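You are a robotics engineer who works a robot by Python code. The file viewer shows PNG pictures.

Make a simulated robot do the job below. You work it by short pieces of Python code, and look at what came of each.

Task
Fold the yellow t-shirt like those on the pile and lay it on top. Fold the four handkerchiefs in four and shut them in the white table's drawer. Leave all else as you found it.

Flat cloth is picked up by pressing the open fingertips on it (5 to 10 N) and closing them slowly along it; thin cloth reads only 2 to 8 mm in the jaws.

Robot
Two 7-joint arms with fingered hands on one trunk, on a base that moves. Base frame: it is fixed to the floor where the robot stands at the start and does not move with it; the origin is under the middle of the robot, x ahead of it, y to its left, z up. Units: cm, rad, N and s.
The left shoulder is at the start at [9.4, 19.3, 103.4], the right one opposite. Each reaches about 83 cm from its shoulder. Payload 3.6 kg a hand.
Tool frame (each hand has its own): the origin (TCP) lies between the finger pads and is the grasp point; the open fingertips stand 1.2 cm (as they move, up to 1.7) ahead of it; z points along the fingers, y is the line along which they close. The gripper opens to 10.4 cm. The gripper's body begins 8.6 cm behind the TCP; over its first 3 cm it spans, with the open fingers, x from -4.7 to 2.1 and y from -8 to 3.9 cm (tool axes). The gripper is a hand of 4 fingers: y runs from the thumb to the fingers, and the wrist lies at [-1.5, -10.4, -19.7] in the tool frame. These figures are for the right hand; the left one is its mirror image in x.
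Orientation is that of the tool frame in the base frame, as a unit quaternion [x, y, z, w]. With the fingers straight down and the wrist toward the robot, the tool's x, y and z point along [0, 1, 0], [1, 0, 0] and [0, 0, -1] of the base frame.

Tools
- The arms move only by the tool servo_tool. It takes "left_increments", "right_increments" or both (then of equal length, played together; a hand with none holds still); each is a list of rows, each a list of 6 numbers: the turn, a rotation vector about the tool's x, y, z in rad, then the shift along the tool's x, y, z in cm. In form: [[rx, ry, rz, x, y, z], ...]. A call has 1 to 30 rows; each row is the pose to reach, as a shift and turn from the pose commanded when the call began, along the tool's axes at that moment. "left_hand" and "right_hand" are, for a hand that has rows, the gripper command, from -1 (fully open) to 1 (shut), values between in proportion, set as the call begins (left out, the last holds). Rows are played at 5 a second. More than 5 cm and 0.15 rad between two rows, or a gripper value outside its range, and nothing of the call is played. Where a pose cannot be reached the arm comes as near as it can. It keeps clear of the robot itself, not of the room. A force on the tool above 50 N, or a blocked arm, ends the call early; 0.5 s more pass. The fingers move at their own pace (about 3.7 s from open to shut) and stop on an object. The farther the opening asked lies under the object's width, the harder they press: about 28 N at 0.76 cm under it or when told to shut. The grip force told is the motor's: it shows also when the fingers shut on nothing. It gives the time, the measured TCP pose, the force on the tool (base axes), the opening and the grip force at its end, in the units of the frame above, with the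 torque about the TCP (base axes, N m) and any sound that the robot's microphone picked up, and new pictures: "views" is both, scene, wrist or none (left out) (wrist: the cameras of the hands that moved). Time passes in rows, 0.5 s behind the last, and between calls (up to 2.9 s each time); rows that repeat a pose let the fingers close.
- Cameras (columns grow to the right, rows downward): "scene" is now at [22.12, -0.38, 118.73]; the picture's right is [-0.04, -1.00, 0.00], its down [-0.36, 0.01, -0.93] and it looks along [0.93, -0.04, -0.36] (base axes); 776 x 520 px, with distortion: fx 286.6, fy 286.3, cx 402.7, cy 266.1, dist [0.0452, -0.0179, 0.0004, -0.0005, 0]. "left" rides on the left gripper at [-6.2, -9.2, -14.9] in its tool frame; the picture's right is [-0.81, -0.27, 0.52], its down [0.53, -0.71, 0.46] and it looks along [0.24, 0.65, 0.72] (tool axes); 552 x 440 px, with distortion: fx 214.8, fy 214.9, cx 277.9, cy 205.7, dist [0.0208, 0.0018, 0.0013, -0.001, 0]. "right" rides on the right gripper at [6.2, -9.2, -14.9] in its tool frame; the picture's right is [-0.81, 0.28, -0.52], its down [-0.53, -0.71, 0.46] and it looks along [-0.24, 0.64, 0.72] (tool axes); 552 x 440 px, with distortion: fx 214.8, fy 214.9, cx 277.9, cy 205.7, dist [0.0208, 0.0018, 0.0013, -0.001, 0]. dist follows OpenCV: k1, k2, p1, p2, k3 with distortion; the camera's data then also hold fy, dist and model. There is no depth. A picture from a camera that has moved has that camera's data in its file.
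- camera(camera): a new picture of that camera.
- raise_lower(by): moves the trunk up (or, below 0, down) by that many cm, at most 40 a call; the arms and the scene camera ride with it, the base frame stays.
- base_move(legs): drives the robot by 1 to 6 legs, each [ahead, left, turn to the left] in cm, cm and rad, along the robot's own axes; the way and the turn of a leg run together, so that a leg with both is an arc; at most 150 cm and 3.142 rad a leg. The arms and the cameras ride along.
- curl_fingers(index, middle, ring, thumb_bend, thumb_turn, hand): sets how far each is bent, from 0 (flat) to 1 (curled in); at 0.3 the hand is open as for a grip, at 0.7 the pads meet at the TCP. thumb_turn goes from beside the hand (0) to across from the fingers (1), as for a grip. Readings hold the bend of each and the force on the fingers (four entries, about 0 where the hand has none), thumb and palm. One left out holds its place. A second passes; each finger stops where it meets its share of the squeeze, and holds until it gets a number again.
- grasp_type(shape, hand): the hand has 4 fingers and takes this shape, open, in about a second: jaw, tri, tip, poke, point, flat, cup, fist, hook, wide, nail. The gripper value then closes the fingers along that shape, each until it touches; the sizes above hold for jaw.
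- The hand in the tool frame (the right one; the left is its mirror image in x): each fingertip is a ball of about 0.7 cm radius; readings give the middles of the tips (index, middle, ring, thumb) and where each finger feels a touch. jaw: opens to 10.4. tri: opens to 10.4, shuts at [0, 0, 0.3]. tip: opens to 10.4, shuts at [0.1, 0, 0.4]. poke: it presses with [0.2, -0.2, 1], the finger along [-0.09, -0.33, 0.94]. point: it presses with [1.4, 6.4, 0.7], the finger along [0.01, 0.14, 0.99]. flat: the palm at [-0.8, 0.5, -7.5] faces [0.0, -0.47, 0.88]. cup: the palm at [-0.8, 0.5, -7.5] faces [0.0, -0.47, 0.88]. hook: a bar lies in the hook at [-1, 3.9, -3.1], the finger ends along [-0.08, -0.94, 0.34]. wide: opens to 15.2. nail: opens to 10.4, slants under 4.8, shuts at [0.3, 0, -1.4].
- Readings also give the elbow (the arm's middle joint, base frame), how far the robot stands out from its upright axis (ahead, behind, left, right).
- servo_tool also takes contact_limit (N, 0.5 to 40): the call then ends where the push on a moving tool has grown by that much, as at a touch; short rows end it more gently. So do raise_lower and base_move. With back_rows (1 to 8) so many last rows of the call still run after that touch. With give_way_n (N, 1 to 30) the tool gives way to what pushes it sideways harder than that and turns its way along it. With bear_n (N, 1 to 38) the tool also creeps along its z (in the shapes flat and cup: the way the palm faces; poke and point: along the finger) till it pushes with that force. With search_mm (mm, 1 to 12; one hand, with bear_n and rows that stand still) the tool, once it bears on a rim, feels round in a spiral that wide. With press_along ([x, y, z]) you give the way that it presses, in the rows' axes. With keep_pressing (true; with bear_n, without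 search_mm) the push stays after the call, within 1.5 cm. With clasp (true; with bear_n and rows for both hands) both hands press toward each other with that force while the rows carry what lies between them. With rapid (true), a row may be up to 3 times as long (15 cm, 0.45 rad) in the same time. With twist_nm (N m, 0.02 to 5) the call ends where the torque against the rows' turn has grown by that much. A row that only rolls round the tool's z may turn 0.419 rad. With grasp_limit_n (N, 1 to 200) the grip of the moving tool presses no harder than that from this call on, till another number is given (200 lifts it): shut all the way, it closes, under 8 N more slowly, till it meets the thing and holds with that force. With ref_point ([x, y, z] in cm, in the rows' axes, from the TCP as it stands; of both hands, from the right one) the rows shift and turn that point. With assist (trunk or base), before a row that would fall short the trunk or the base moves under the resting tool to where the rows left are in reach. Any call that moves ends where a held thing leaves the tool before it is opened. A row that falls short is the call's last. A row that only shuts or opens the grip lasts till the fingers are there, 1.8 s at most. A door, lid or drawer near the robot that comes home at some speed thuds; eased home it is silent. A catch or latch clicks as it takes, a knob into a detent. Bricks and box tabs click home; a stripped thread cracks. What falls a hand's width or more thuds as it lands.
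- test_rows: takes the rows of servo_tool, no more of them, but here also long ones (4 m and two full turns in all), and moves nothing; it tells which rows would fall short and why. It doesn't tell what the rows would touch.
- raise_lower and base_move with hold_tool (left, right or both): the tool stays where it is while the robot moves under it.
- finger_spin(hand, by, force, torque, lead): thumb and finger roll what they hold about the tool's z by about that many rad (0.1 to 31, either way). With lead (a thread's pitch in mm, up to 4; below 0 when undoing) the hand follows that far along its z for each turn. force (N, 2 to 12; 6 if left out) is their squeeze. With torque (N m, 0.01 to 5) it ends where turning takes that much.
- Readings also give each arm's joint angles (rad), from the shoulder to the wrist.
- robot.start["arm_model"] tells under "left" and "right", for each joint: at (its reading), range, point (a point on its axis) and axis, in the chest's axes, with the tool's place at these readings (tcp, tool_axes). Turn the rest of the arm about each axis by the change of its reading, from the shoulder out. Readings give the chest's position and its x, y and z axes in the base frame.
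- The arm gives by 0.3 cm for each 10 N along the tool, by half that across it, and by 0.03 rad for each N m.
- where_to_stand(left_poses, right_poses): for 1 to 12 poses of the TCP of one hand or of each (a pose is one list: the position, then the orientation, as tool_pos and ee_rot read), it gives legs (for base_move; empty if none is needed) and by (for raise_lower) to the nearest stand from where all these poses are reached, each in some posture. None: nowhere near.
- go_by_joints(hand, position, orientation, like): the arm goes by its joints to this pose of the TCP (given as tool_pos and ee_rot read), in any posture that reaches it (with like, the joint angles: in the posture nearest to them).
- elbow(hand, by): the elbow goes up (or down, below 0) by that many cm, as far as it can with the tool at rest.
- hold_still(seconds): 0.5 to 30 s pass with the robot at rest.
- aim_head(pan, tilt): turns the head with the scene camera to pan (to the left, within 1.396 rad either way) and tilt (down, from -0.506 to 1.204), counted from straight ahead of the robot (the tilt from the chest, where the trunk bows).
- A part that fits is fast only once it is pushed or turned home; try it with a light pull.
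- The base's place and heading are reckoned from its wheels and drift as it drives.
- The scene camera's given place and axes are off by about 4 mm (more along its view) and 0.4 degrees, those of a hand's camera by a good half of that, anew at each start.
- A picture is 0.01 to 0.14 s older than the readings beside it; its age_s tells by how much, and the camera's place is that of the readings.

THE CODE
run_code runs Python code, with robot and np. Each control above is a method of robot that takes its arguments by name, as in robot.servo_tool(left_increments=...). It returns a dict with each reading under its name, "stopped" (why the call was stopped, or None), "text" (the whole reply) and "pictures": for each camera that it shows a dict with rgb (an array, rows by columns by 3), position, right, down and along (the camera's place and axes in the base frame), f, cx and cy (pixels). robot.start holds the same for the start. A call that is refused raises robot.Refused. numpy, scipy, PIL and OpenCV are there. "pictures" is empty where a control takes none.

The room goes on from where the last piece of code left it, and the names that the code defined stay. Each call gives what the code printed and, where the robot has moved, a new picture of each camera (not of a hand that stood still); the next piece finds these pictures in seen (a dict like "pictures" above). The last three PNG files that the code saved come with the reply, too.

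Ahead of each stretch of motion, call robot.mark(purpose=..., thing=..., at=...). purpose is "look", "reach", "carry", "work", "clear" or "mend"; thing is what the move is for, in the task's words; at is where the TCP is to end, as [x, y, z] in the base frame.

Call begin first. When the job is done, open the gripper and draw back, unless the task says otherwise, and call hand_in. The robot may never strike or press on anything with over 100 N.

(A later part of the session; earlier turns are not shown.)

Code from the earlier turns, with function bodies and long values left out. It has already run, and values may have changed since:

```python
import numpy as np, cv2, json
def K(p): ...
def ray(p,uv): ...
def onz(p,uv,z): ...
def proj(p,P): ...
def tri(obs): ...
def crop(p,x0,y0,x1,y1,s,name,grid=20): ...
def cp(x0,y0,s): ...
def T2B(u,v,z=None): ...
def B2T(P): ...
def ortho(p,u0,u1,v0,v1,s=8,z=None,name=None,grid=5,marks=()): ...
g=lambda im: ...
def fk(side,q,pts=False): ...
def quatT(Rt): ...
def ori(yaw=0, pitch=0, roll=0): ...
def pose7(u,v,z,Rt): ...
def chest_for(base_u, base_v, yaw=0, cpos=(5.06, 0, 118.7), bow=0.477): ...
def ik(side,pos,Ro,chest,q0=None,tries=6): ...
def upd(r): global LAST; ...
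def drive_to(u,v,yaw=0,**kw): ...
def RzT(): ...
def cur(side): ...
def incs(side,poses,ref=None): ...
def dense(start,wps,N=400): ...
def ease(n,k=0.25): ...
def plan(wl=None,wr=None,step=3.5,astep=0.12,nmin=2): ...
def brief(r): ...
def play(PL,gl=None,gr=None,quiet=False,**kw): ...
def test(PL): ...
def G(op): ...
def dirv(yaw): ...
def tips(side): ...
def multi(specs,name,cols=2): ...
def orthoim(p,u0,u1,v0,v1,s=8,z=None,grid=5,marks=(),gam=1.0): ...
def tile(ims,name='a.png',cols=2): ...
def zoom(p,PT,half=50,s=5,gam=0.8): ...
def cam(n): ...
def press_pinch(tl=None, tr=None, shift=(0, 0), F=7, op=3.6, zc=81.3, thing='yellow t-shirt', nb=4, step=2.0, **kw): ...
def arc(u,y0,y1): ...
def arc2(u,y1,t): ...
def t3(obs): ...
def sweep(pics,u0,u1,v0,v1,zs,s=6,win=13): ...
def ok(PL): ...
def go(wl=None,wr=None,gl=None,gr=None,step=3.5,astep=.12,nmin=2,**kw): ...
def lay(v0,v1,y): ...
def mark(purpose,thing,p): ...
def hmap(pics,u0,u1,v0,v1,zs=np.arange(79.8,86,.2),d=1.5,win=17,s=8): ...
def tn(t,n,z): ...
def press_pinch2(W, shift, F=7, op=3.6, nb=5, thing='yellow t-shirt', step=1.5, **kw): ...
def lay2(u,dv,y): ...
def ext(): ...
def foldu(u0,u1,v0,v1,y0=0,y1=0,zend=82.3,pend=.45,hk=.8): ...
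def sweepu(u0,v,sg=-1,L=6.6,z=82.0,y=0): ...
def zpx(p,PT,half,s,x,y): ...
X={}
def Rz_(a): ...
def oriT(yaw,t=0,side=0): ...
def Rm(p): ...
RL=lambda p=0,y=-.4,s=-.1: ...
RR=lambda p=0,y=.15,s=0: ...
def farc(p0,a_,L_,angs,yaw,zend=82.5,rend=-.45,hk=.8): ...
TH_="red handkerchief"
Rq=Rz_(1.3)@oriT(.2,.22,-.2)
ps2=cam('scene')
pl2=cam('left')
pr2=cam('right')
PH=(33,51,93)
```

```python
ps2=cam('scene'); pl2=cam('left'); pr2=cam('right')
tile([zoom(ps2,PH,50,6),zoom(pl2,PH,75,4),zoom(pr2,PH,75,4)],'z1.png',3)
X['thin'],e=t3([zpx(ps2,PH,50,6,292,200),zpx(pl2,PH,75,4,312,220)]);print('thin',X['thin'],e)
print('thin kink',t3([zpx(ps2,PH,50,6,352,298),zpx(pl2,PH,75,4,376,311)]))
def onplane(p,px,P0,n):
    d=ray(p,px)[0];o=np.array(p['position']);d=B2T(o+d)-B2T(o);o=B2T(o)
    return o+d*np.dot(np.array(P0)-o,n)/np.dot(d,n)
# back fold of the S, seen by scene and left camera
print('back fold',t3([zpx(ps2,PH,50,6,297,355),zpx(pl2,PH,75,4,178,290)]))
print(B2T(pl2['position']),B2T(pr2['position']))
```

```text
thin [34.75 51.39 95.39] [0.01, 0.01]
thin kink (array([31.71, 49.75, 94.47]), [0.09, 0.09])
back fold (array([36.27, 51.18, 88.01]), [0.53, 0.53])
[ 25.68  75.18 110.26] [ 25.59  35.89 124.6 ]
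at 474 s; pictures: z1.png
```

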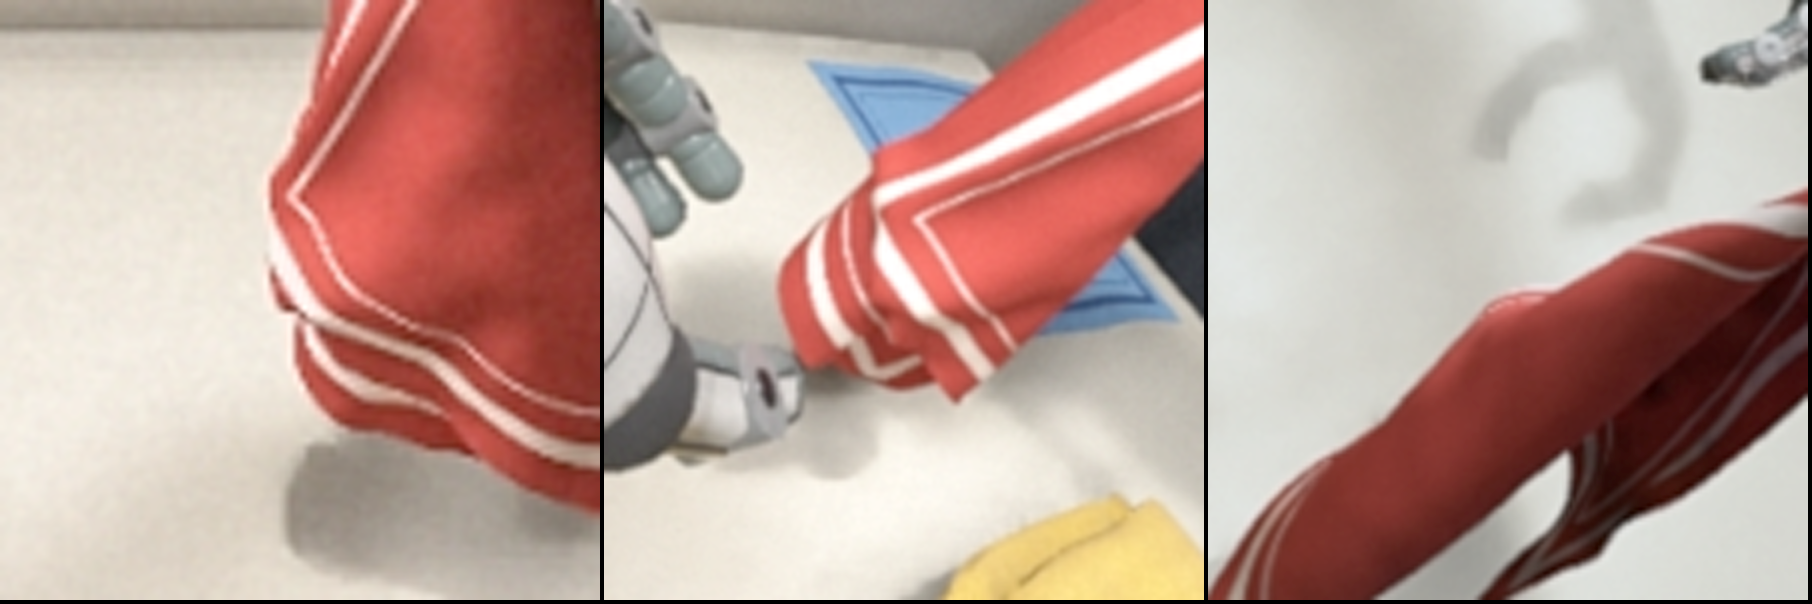

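```python
Rl2=oriT(.3,0,-1.05)
wr=[((36,48.5,113.7),ori(.7,.25,.05)),((36.5,50,113.9),ori(-.1,.25,0)),((37,51,114),ori(-.9,.25,-.05))]
wl=[((30,63,97.5),Rl2)]
mark("carry",TH_,wr[-1][0])
r=go(wl,wr,astep=.13)
```

```text
t 479.5 stopped: None 
  l [29.93 62.98 97.59] yaw 0.30 z [ 0.26 -0.83 -0.5 ] F [0.4, -0.8, -1.2] open 3.48 grip 0.3 ff [0.1, 0.0, 0.0, 0.1, 0.1, 0.0] elb [ -4.  99. 109.]
  r [ 36.98  51.04 114.03] yaw -0.91 z [ 0.25 -0.06 -0.97] F [-0.2, 0.3, -0.6] open 0.0 grip 28.0 ff [0.0, 0.1, 0.0, 0.0, 0.1, 0.1] elb [ 17.  31. 132.]
  > left joints allow a turn about the tool's z of: [6.283, -1.92]
  > right joints allow a turn about the tool's z of: [1.396, -3.665]
  > stops so far: 1, the hardest at 61 N
at 480 s; pictures: scene, right, left
```

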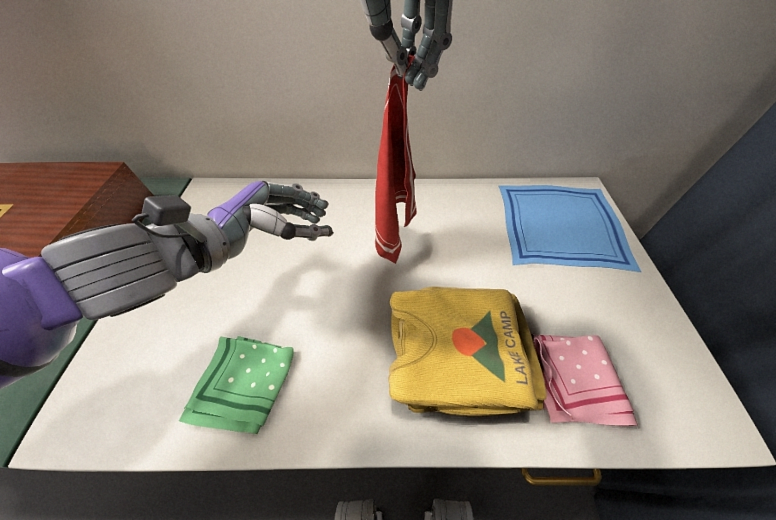

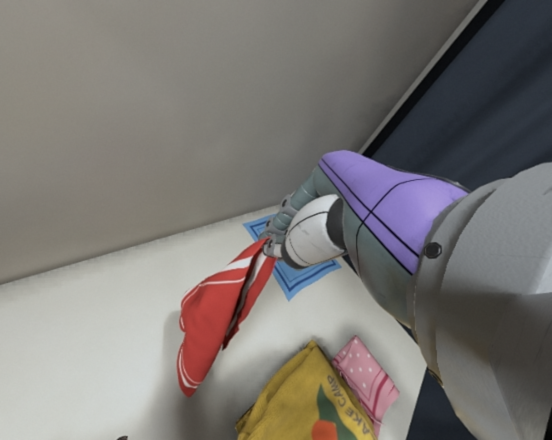

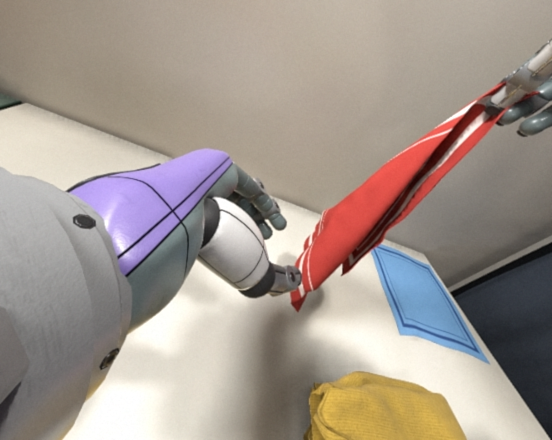

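```python
ps2=cam('scene'); pl2=cam('left'); pr2=cam('right')
PH=(34,52,93)
tile([zoom(ps2,PH,50,6),zoom(pl2,PH,75,4),zoom(pr2,PH,75,4)],'z1.png',3)
```

```text
at 480 s; pictures: z1.png
```

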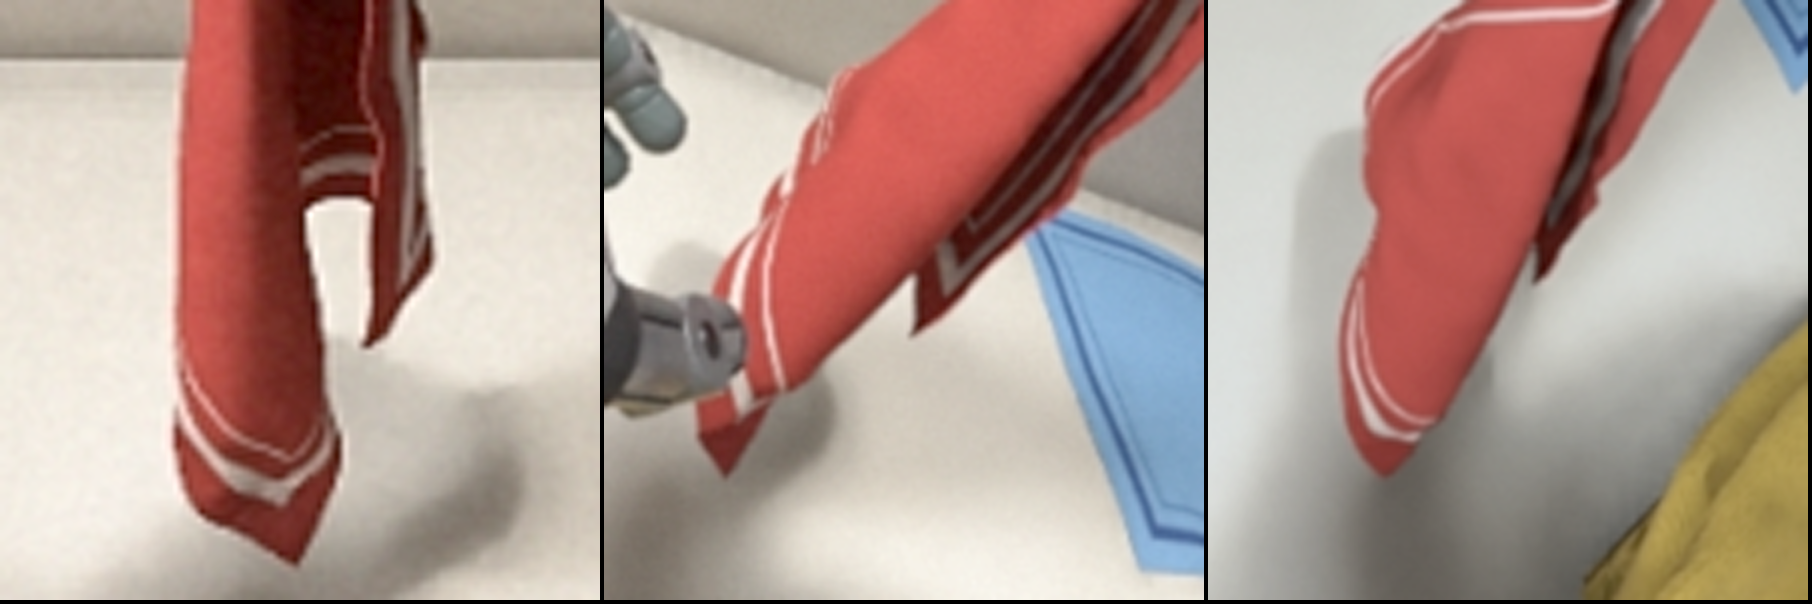

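```python
ps2=cam('scene'); pl2=cam('left'); pr2=cam('right')
tile([zoom(ps2,PH,50,6),zoom(pl2,PH,75,4),zoom(pr2,PH,75,4),zoom(ps2,cur('right')[0],30,10),zoom(pl2,cur('right')[0],50,6),zoom(pr2,cur('right')[0],50,6)],'z1.png',3)
print('R3',t3([zpx(ps2,PH,50,6,366,348),zpx(pl2,PH,75,4,308,335),zpx(pr2,PH,75,4,326,283)]))
print('R4',t3([zpx(ps2,PH,50,6,297,568),zpx(pl2,PH,75,4,122,476)]))
```

```text
R3 (array([34.25, 50.36, 91.1 ]), [0.09, 0.1, 0.1])
R4 (array([32.84, 52.52, 82.01]), [0.17, 0.17])
at 480 s; pictures: z1.png
```

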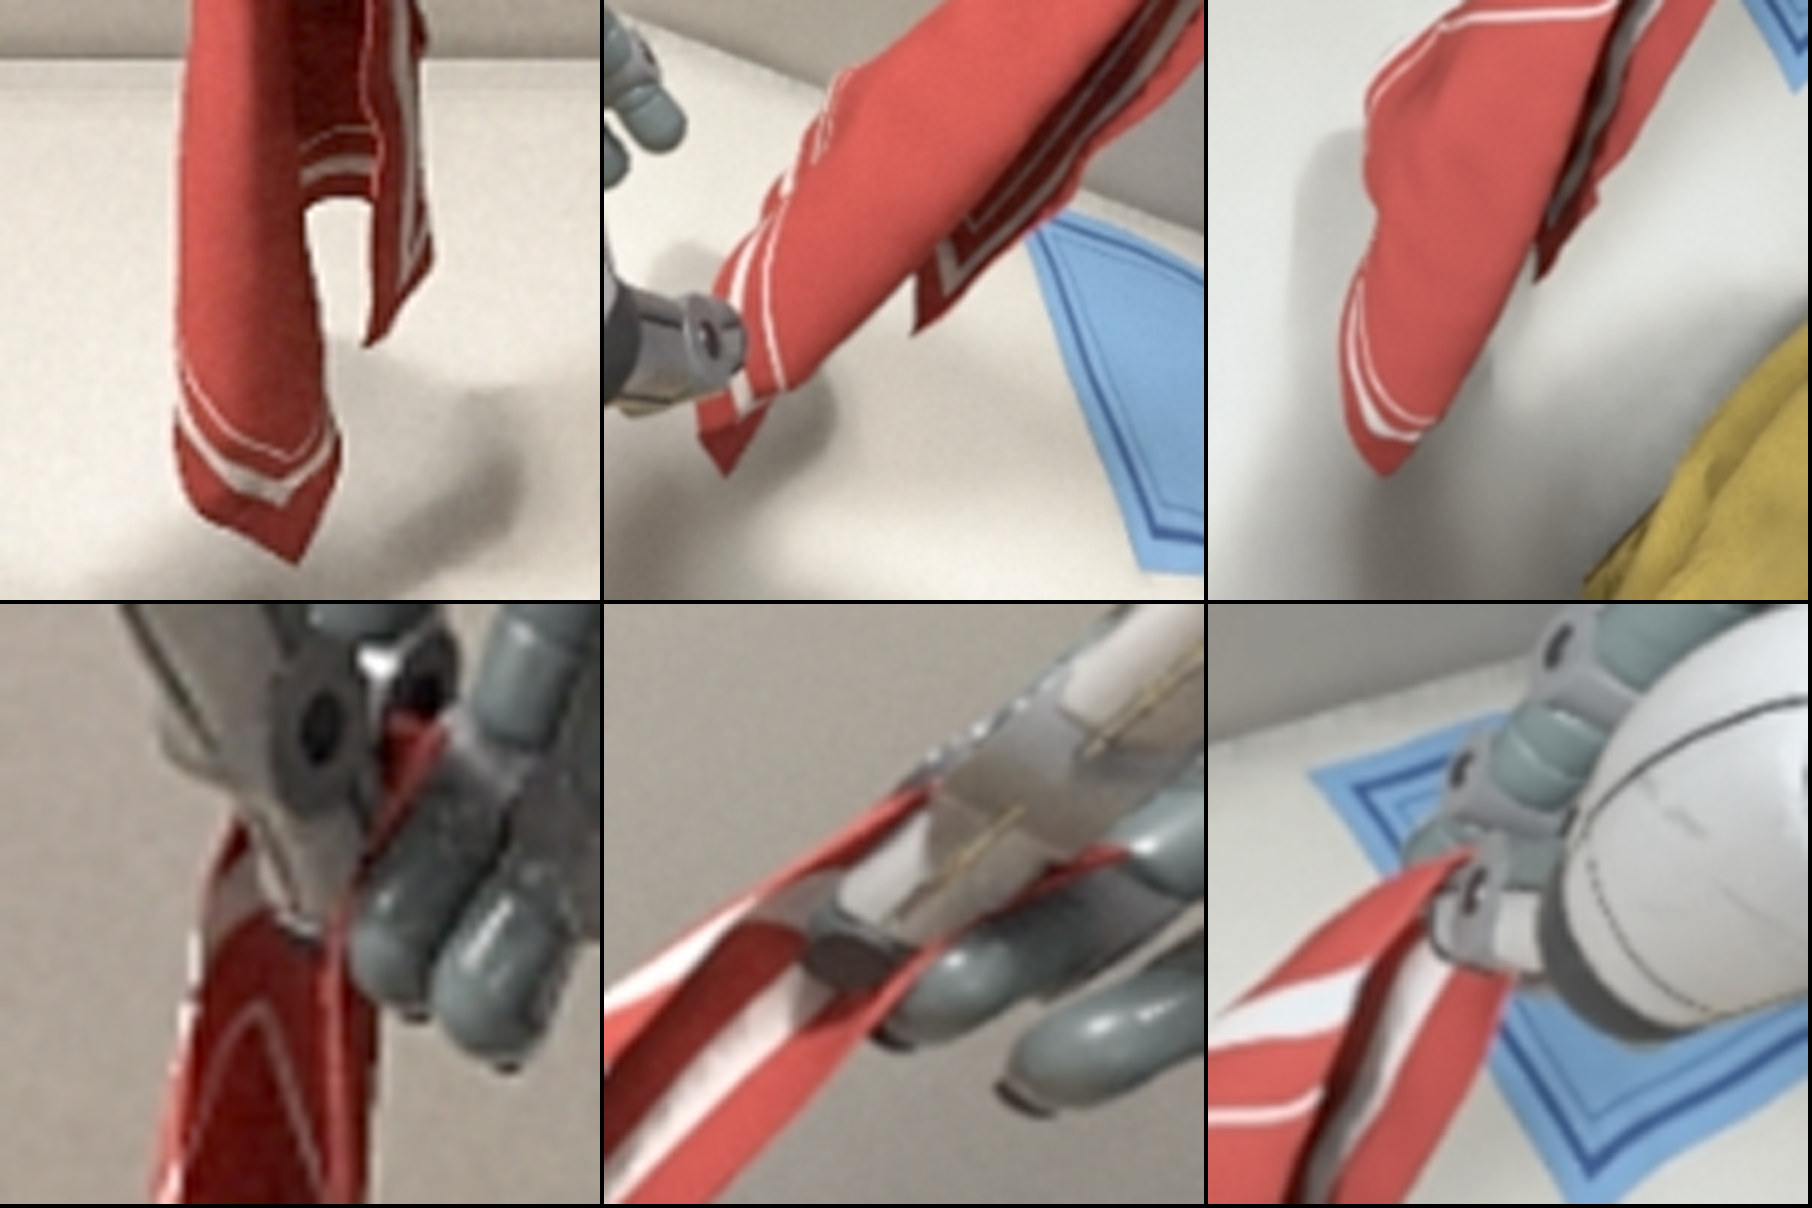

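```python
print('band',t3([zpx(ps2,PH,50,6,399,288),zpx(pl2,PH,75,4,345,287),zpx(pr2,PH,75,4,345,230)]))
print('edge kink',t3([zpx(ps2,PH,50,6,372,195),zpx(pl2,PH,75,4,470,197)]))
print('edge kink b',t3([zpx(ps2,PH,50,6,435,265),zpx(pr2,PH,75,4,392,195)]))
print('edge kink c',t3([zpx(pl2,PH,75,4,470,197),zpx(pr2,PH,75,4,392,195)]))
print('thin',t3([zpx(ps2,PH,50,6,420,238),zpx(pl2,PH,75,4,375,232)]))
print('fold thin',t3([zpx(ps2,PH,50,6,292,458),zpx(pl2,PH,75,4,172,388),zpx(pr2,PH,75,4,222,420)]))
tile([zoom(ps2,(35,50,94),25,12),zoom(pl2,(35,50,94),37,8),zoom(pr2,(35,50,94),30,10)],'z1.png',3)
```

```text
band (array([35.32, 49.49, 92.55]), [0.18, 0.22, 0.16])
edge kink (array([33.94, 50.28, 98.23]), [0.73, 0.73])
edge kink b (array([35.09, 48.18, 93.7 ]), [0.16, 0.16])
edge kink c (array([34.71, 50.11, 98.58]), [0.06, 0.06])
thin (array([36.81, 48.73, 93.67]), [0.47, 0.47])
fold thin (array([33.27, 53.35, 87.12]), [0.75, 0.42, 0.8])
at 480 s; pictures: z1.png
```

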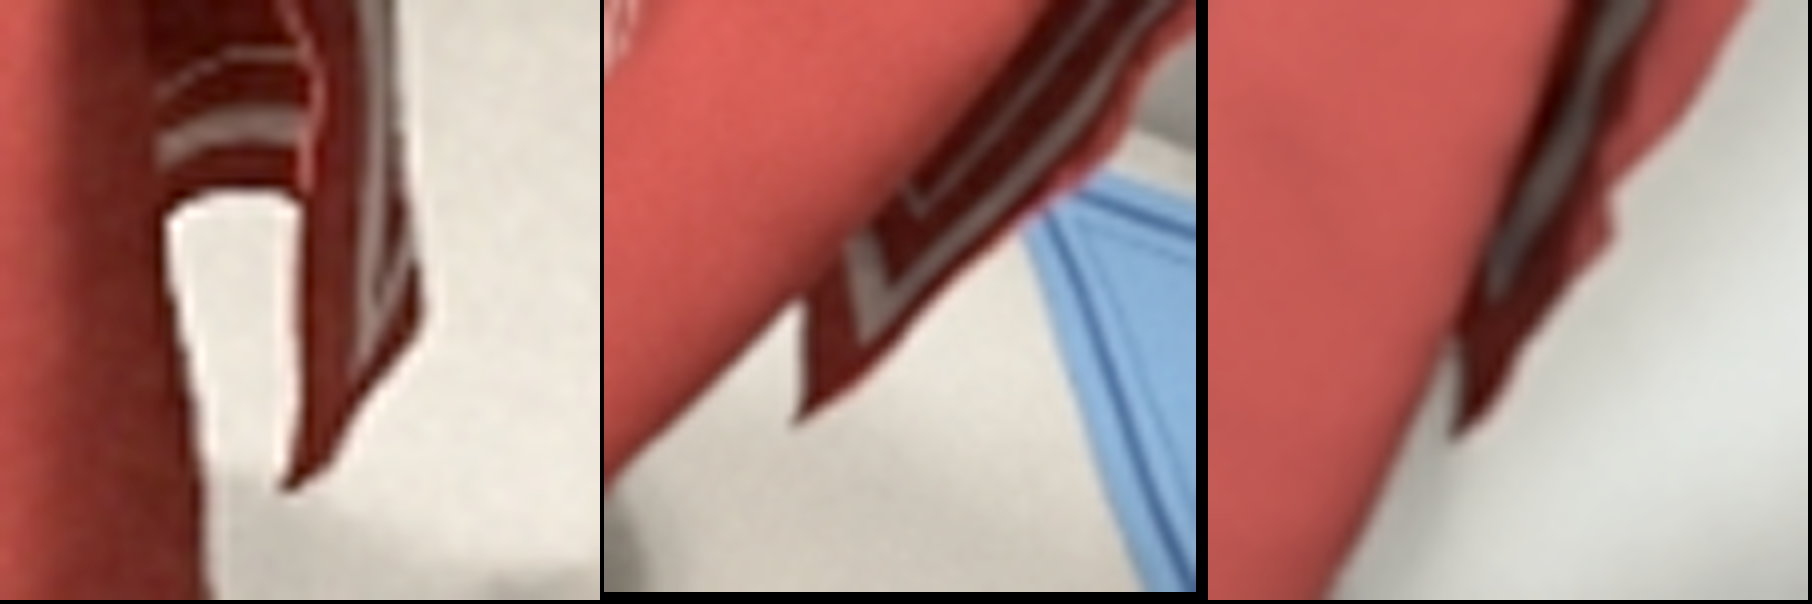

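```python
Rl2=oriT(-1.42,0,.95)
Q=np.array([35.95,49.2,92.85])
Tg=Q-.35*Rl2[:,2]+.3*Rl2[:,0]
# put the thumb (2.3 cm to the left of the TCP) on v=51.15
Tg=Tg+Rl2[:,1]*((51.15-(Tg[1]-2.3*Rl2[1,1]))/Rl2[1,1]);print(Tg,Tg-2.3*Rl2[:,1])
dh=np.array([1,.05,-.35]);dh/=np.linalg.norm(dh)
wl=[((26.5,58,98.5),oriT(-.45,.55,-.45)),((26,51,98),oriT(-1.1,.3,.6)),(Tg-7*dh,Rl2)]
print(ok(plan(wl+[(Tg,Rl2)])))
mark("reach",TH_,Tg-7*dh)
r=go(wl,None,gl=G(3.2),step=2.5,astep=.14)
ps2=cam('scene'); pl2=cam('left'); pr2=cam('right')
print(tips('left'))
tile([zoom(ps2,(33,50,94),50,6),zoom(pl2,(35,50,94),75,4),zoom(pr2,(33,50,94),50,6)],'z1.png',3)
```

```text
[35.89 48.88 93.3 ] [35.54 51.15 93.3 ]
True
t 485.0 stopped: None 
  l [29.31 48.57 95.55] yaw -1.42 z [ 0.8   0.12 -0.58] F [-0.2, -0.8, -0.3] open 3.24 grip 0.2 ff [0.1, 0.0, 0.0, 0.1, 0.0, 0.0] elb [ 15.  85. 111.]
  r [ 36.98  51.08 113.99] yaw -0.91 z [ 0.25 -0.06 -0.97] F [-0.3, -0.3, -0.6] open 0.0 grip 27.8 ff [0.1, 0.0, 0.0, 0.0, 0.0, 0.0] elb [ 17.  31. 132.]
  > left joints allow a turn about the tool's z of: [1.396, -2.967]
  > stops so far: 1, the hardest at 61 N
[[29.56 46.32 94.85]
 [30.59 46.43 96.19]
 [31.24 46.53 97.77]
 [29.19 50.99 95.39]]
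at 485 s; pictures: scene, left, z1.png
```

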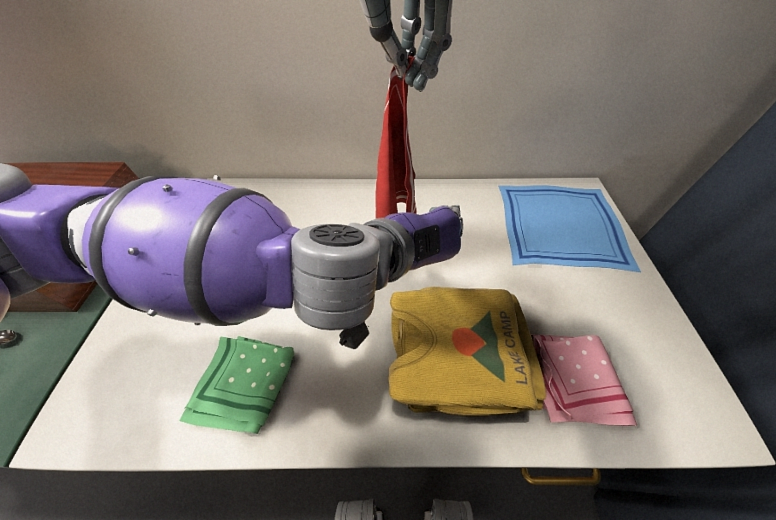

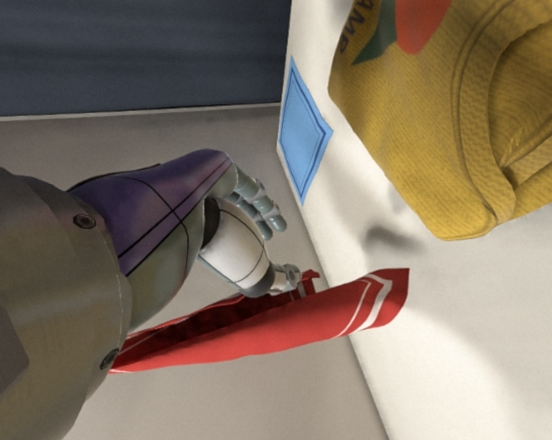

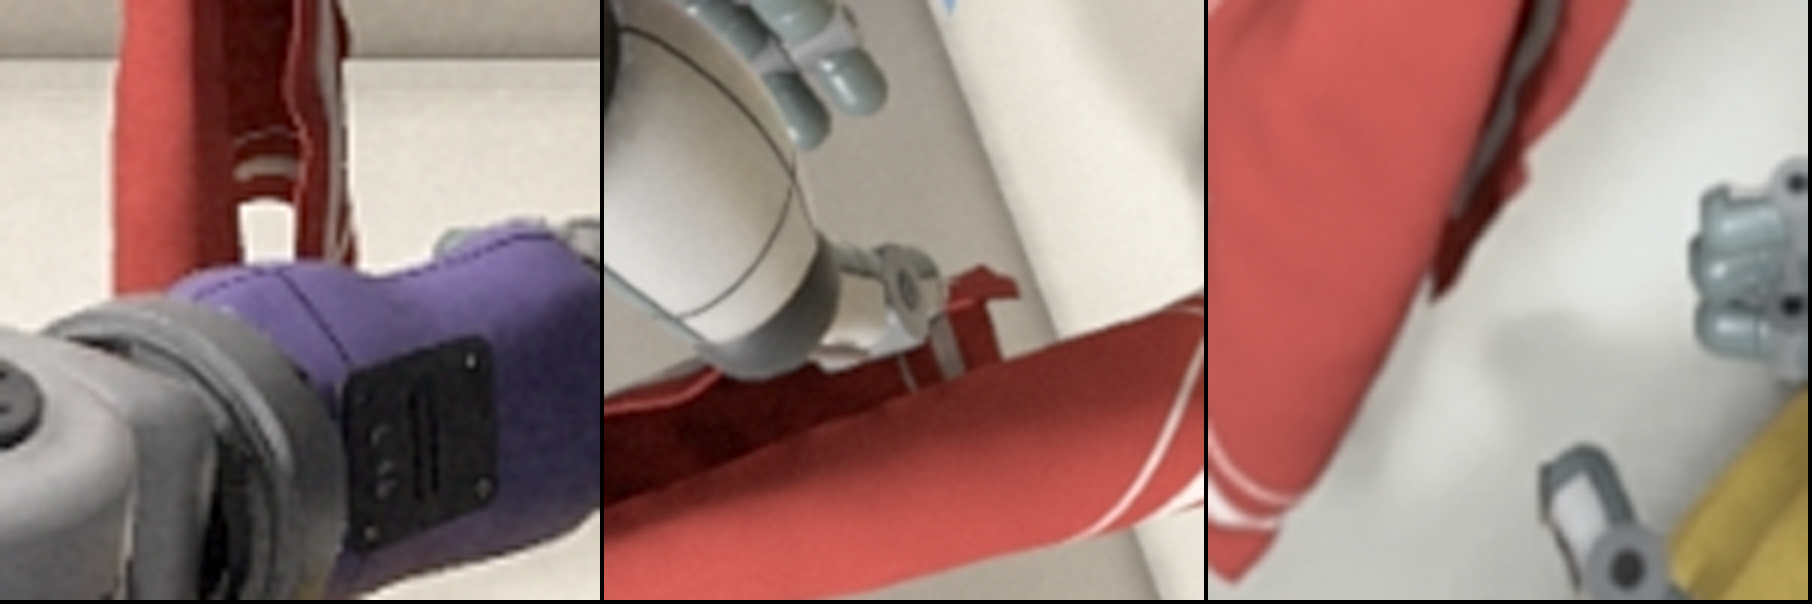

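```python
print('R3',t3([zpx(pl2,(35,50,94),75,4,415,294),zpx(pr2,(33,50,94),50,6,224,305)]))
mark("reach",TH_,Tg)
r=go([(Tg-2.5*dh,Rl2),(Tg,Rl2)],None,step=1.6)
ps2=cam('scene'); pl2=cam('left'); pr2=cam('right')
print(tips('left'))
tile([zoom(ps2,(33,50,94),50,6),zoom(pl2,(35,50,94),75,4),zoom(pr2,(33,50,94),50,6)],'z1.png',3)
```

```text
R3 (array([34.13, 50.66, 91.39]), [0.01, 0.01])
t 486.6 stopped: None 
  l [35.92 48.96 93.27] yaw -1.42 z [ 0.8   0.12 -0.58] F [-0.3, -0.8, -0.4] open 3.24 grip 0.0 ff [0.0, 0.1, 0.0, 0.0, 0.1, 0.1] elb [ 15.  85. 111.]
  r [ 36.98  51.07 113.99] yaw -0.91 z [ 0.25 -0.06 -0.97] F [-0.4, -0.1, -0.6] open 0.0 grip 28.1 ff [0.0, 0.0, 0.1, 0.0, 0.1, 0.0] elb [ 17.  31. 132.]
  > left joints allow a turn about the tool's z of: [1.222, -3.142]
  > stops so far: 1, the hardest at 61 N
[[36.17 46.71 92.57]
 [37.2  46.82 93.91]
 [37.85 46.92 95.49]
 [35.81 51.37 93.1 ]]
at 487 s; pictures: scene, left, z1.png
```

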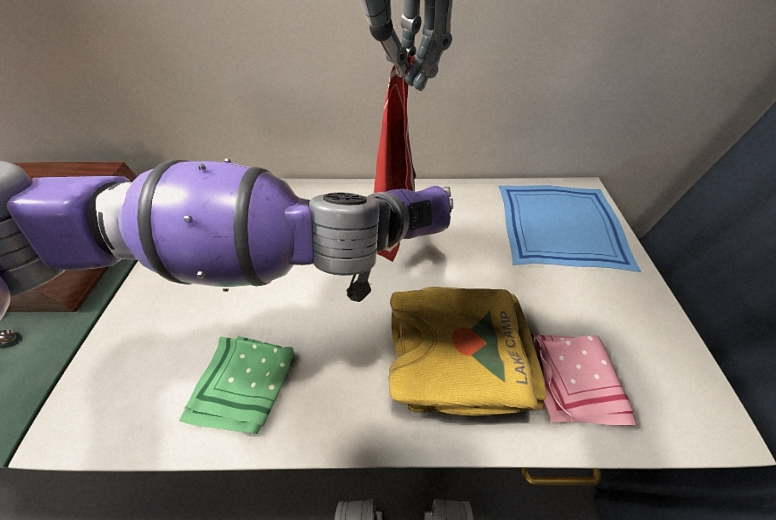

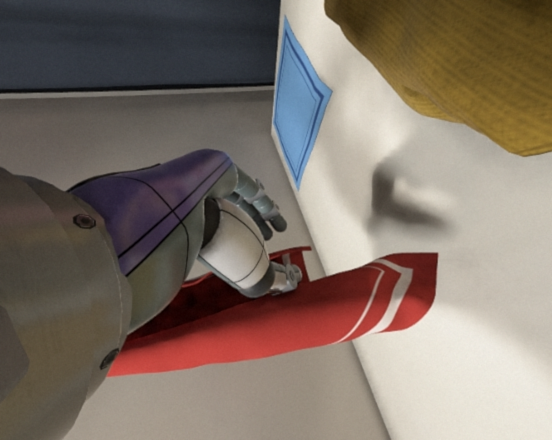

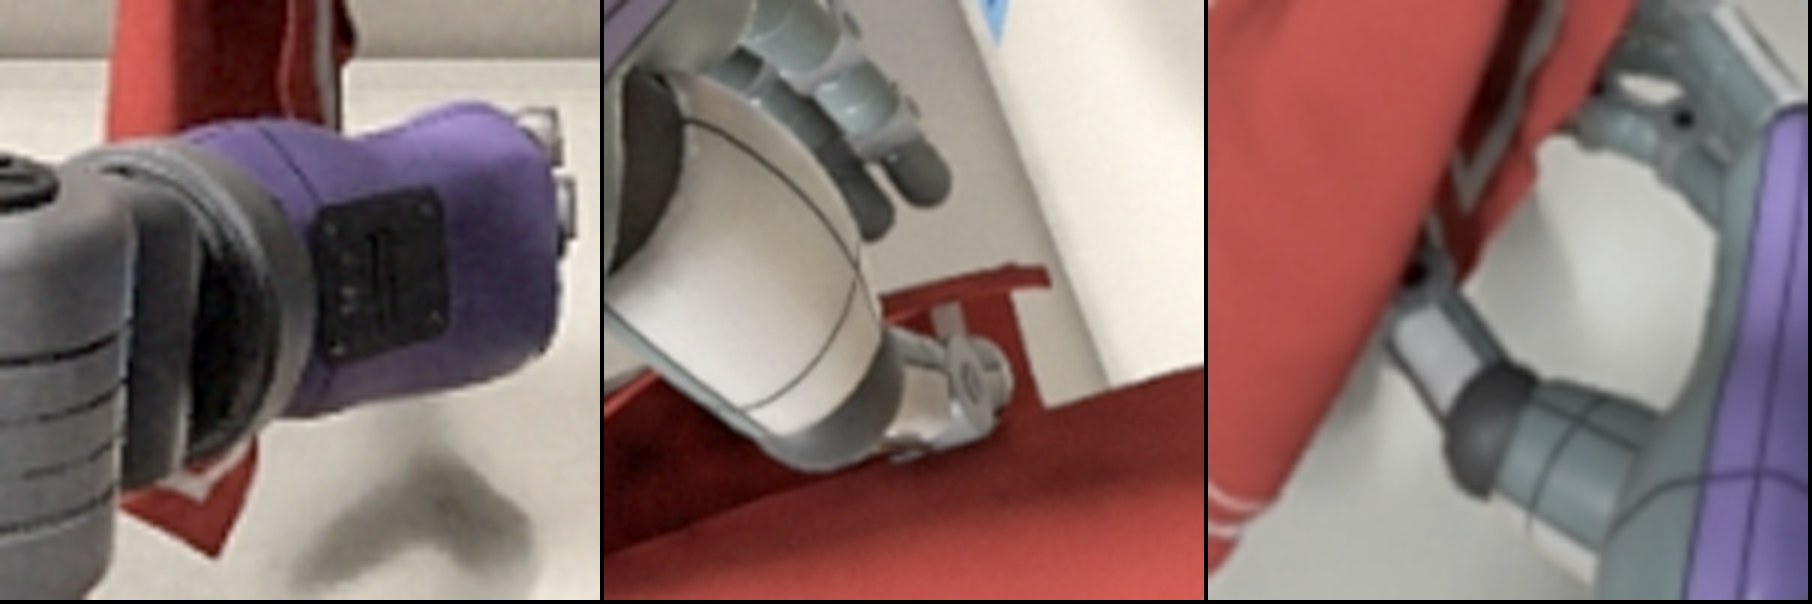

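```python
mark("work",TH_,Tg)
r=go([(Tg+[0,.7,.15],Rl2)],None,gl=1,nmin=7)
wl=[((32,50,96),oriT(-1.42,0,.85)),((28.5,54.5,102),oriT(-1.42,0,.6)),((28,58.5,108.5),oriT(-1.42,0,.35)),((29,60.3,112.5),oriT(-1.42,0,.2))]
wr=[((36.5,50,113.6),ori(-1.0,.25,-.05)),((34.5,45.5,113.8),ori(-1.15,.25,0)),((31.5,42,113.2),ori(-1.3,.22,0)),((29.5,41.3,112.5),ori(-1.4,.2,.05))]
PLs=plan(wl,wr,step=2.4,astep=.1)
print([round(float(np.linalg.norm(a[0]-b[0])),1) for a,b in zip(PLs['left'],PLs['right'])],ok(PLs))
```

```text
t 490.7 stopped: None 
  l [35.85 49.49 93.51] yaw -1.42 z [ 0.8   0.12 -0.58] F [-0.2, -0.9, -0.2] open 0.0 grip 28.2 ff [0.0, 0.1, 0.0, 0.0, 0.1, 0.0] elb [ 15.  86. 111.]
  r [ 36.98  51.07 113.98] yaw -0.91 z [ 0.25 -0.06 -0.97] F [-0.5, -0.1, -0.8] open 0.0 grip 28.0 ff [0.0, 0.0, 0.0, 0.0, 0.0, 0.1] elb [ 17.  31. 132.]
  > left joints allow a turn about the tool's z of: [1.222, -3.142]
  > stops so far: 1, the hardest at 61 N
[20.1, 19.3, 18.4, 17.4, 16.7, 16.3, 16.1, 16.1, 16.5, 17.1, 17.7, 18.3, 18.7, 19.0] True
at 491 s; pictures: scene, left
```

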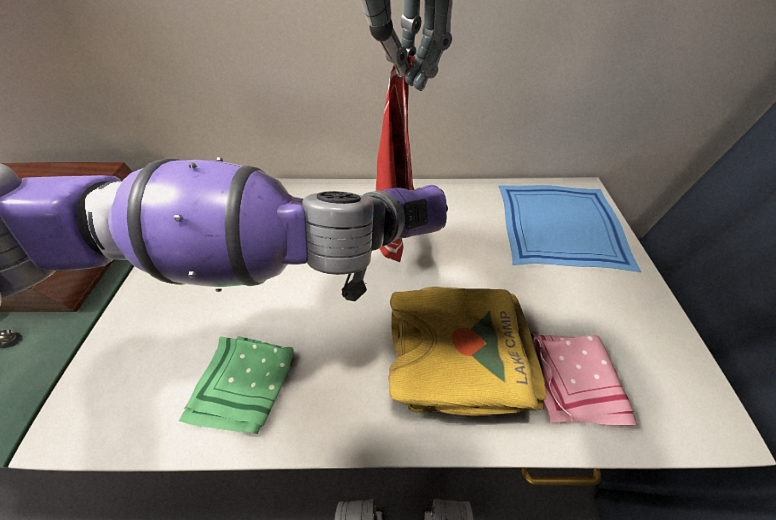

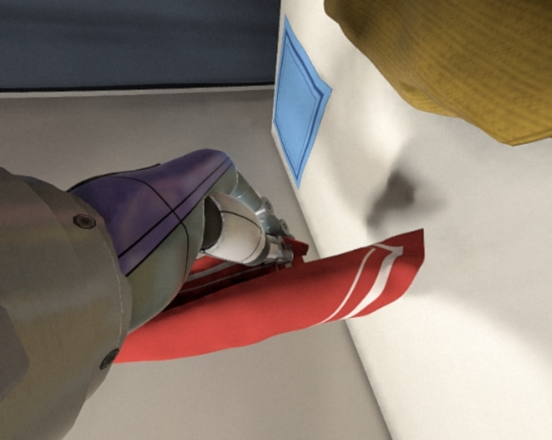

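```python
wl[-1]=((29,60.0,112.5),wl[-1][1]); wr[-1]=((29.5,41.6,112.5),ori(-1.3,.2,.05))
mark("carry",TH_,wr[-1][0])
r=go(wl,wr,step=2.2,astep=.09)
ps2=cam('scene'); pl2=cam('left'); pr2=cam('right')
PH=(29,51,103)
tile([zoom(ps2,PH,130,3),zoom(pr2,PH,130,3)],'z1.png',2)
```

```text
t 494.5 stopped: None 
  l [ 28.55  59.32 112.41] yaw -1.44 z [ 0.2   0.04 -0.98] F [1.0, -18.9, -4.9] open 0.0 grip 28.3 ff [0.1, 0.0, 0.0, 0.0, 0.1, 0.0] elb [ 10.  93. 124.]
  r [ 29.57  42.13 112.65] yaw -1.30 z [ 0.2   0.07 -0.98] F [-1.1, 18.1, 3.7] open 0.0 grip 27.7 ff [0.1, 0.0, 0.0, 0.1, 0.0, 0.1] elb [ 14.  23. 135.]
  > left joints allow a turn about the tool's z of: [1.92, -1.745]
  > right joints allow a turn about the tool's z of: [0.698, -5.411]
  > stops so far: 1, the hardest at 61 N
at 495 s; pictures: scene, right, left, z1.png
```

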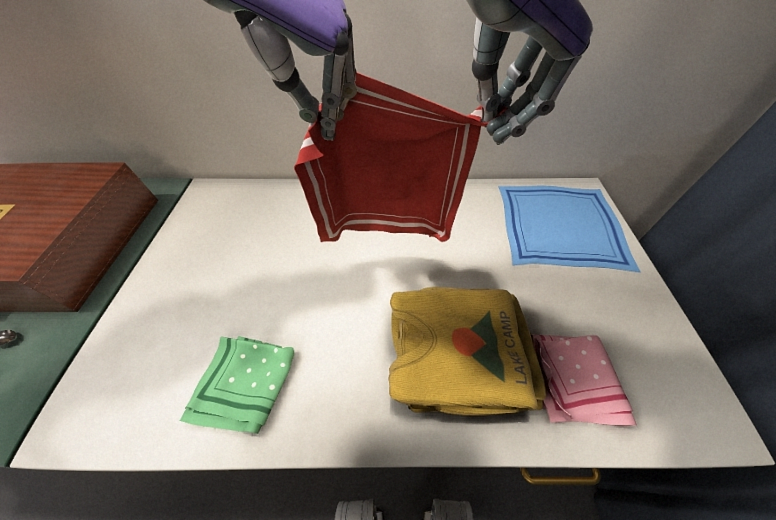

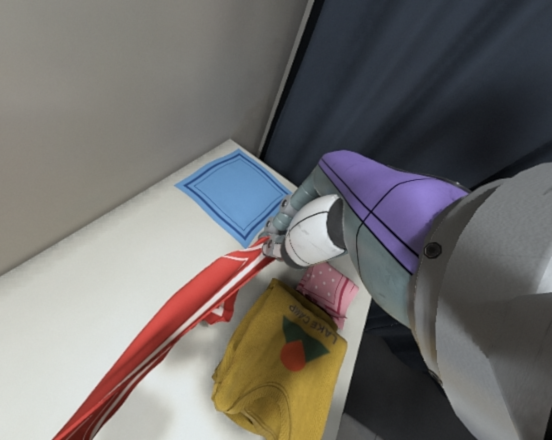

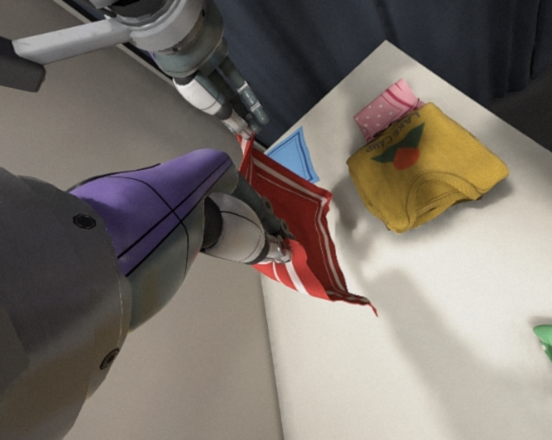

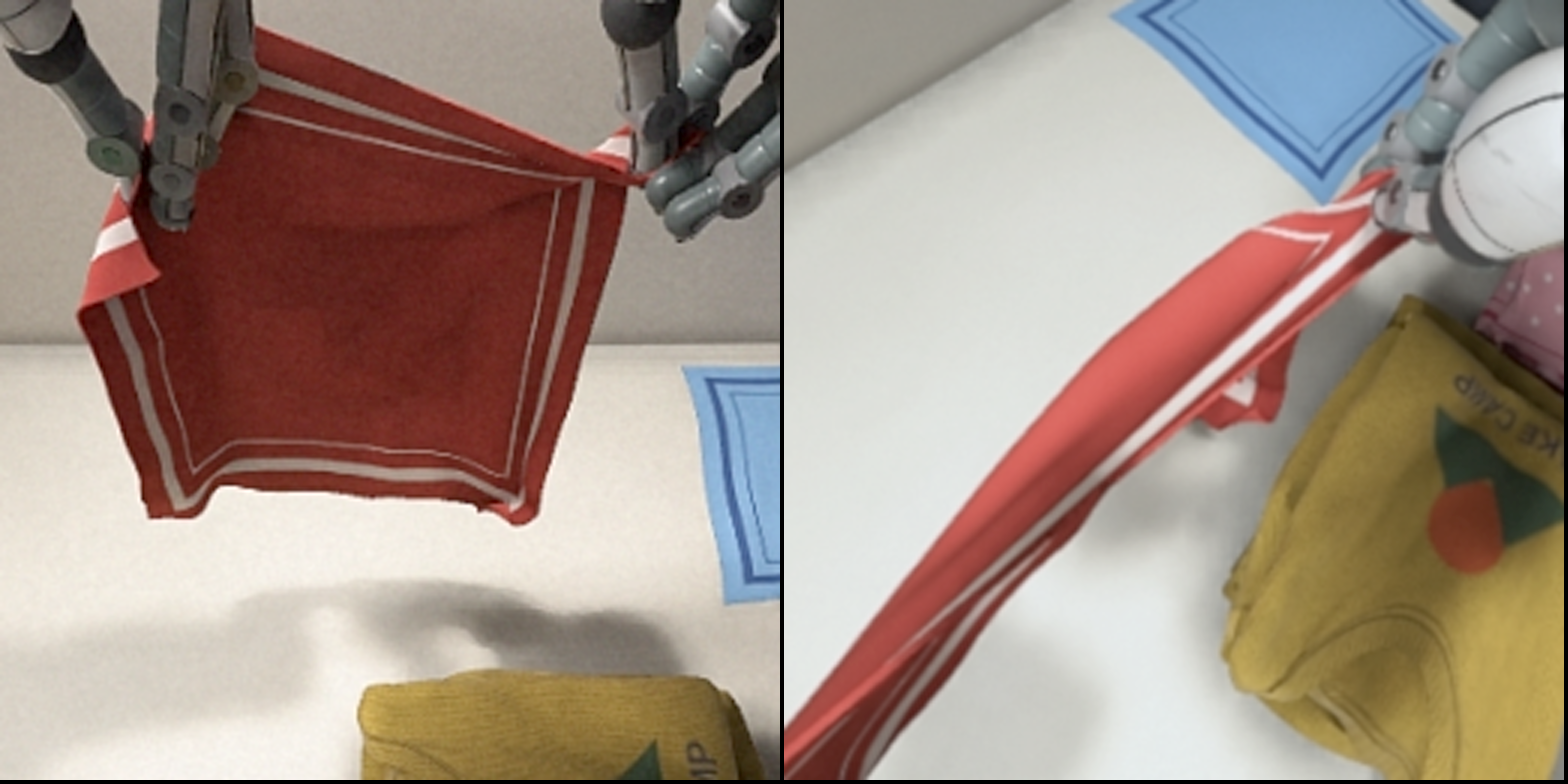

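```python
MEND=True
wl=[((28.6,58.2,112.4),oriT(-1.7,0,.2)),((28.6,59,112.5),oriT(-2.2,0,.15)),((28.6,59.6,112.5),oriT(-2.7,0,.1))]
wr=[((29.5,42.6,112.6),ori(-1.3,.2,.05)),((29.2,42.3,112.5),ori(-1.35,.17,.05)),((28.8,41.9,112.5),ori(-1.4,.15,.05))]
mark("carry",TH_,wl[-1][0])
r=go(wl,wr,step=1.5,astep=.11)
MEND=False
ps2=cam('scene'); pl2=cam('left'); pr2=cam('right')
tile([zoom(ps2,PH,130,3),zoom(pr2,PH,130,3)],'z1.png',2)
```

```text
t 498.7 stopped: None 
  l [ 28.91  60.12 112.53] yaw -2.67 z [ 0.05 -0.1  -0.99] F [0.5, -2.4, -0.9] open 0.0 grip 28.0 ff [0.0, 0.1, 0.1, 0.1, 0.1, 0.0] elb [ 17.  83. 123.]
  r [ 28.76  41.36 112.35] yaw -1.41 z [ 0.14  0.03 -0.99] F [-0.6, 1.6, 0.1] open 0.0 grip 28.0 ff [0.0, 0.0, 0.1, 0.0, 0.1, 0.0] elb [ 13.  24. 136.]
  > left joints allow a turn about the tool's z of: [1.047, -2.793]
  > right joints allow a turn about the tool's z of: [0.698, -5.411]
  > stops so far: 1, the hardest at 61 N
at 499 s; pictures: scene, right, left, z1.png
```

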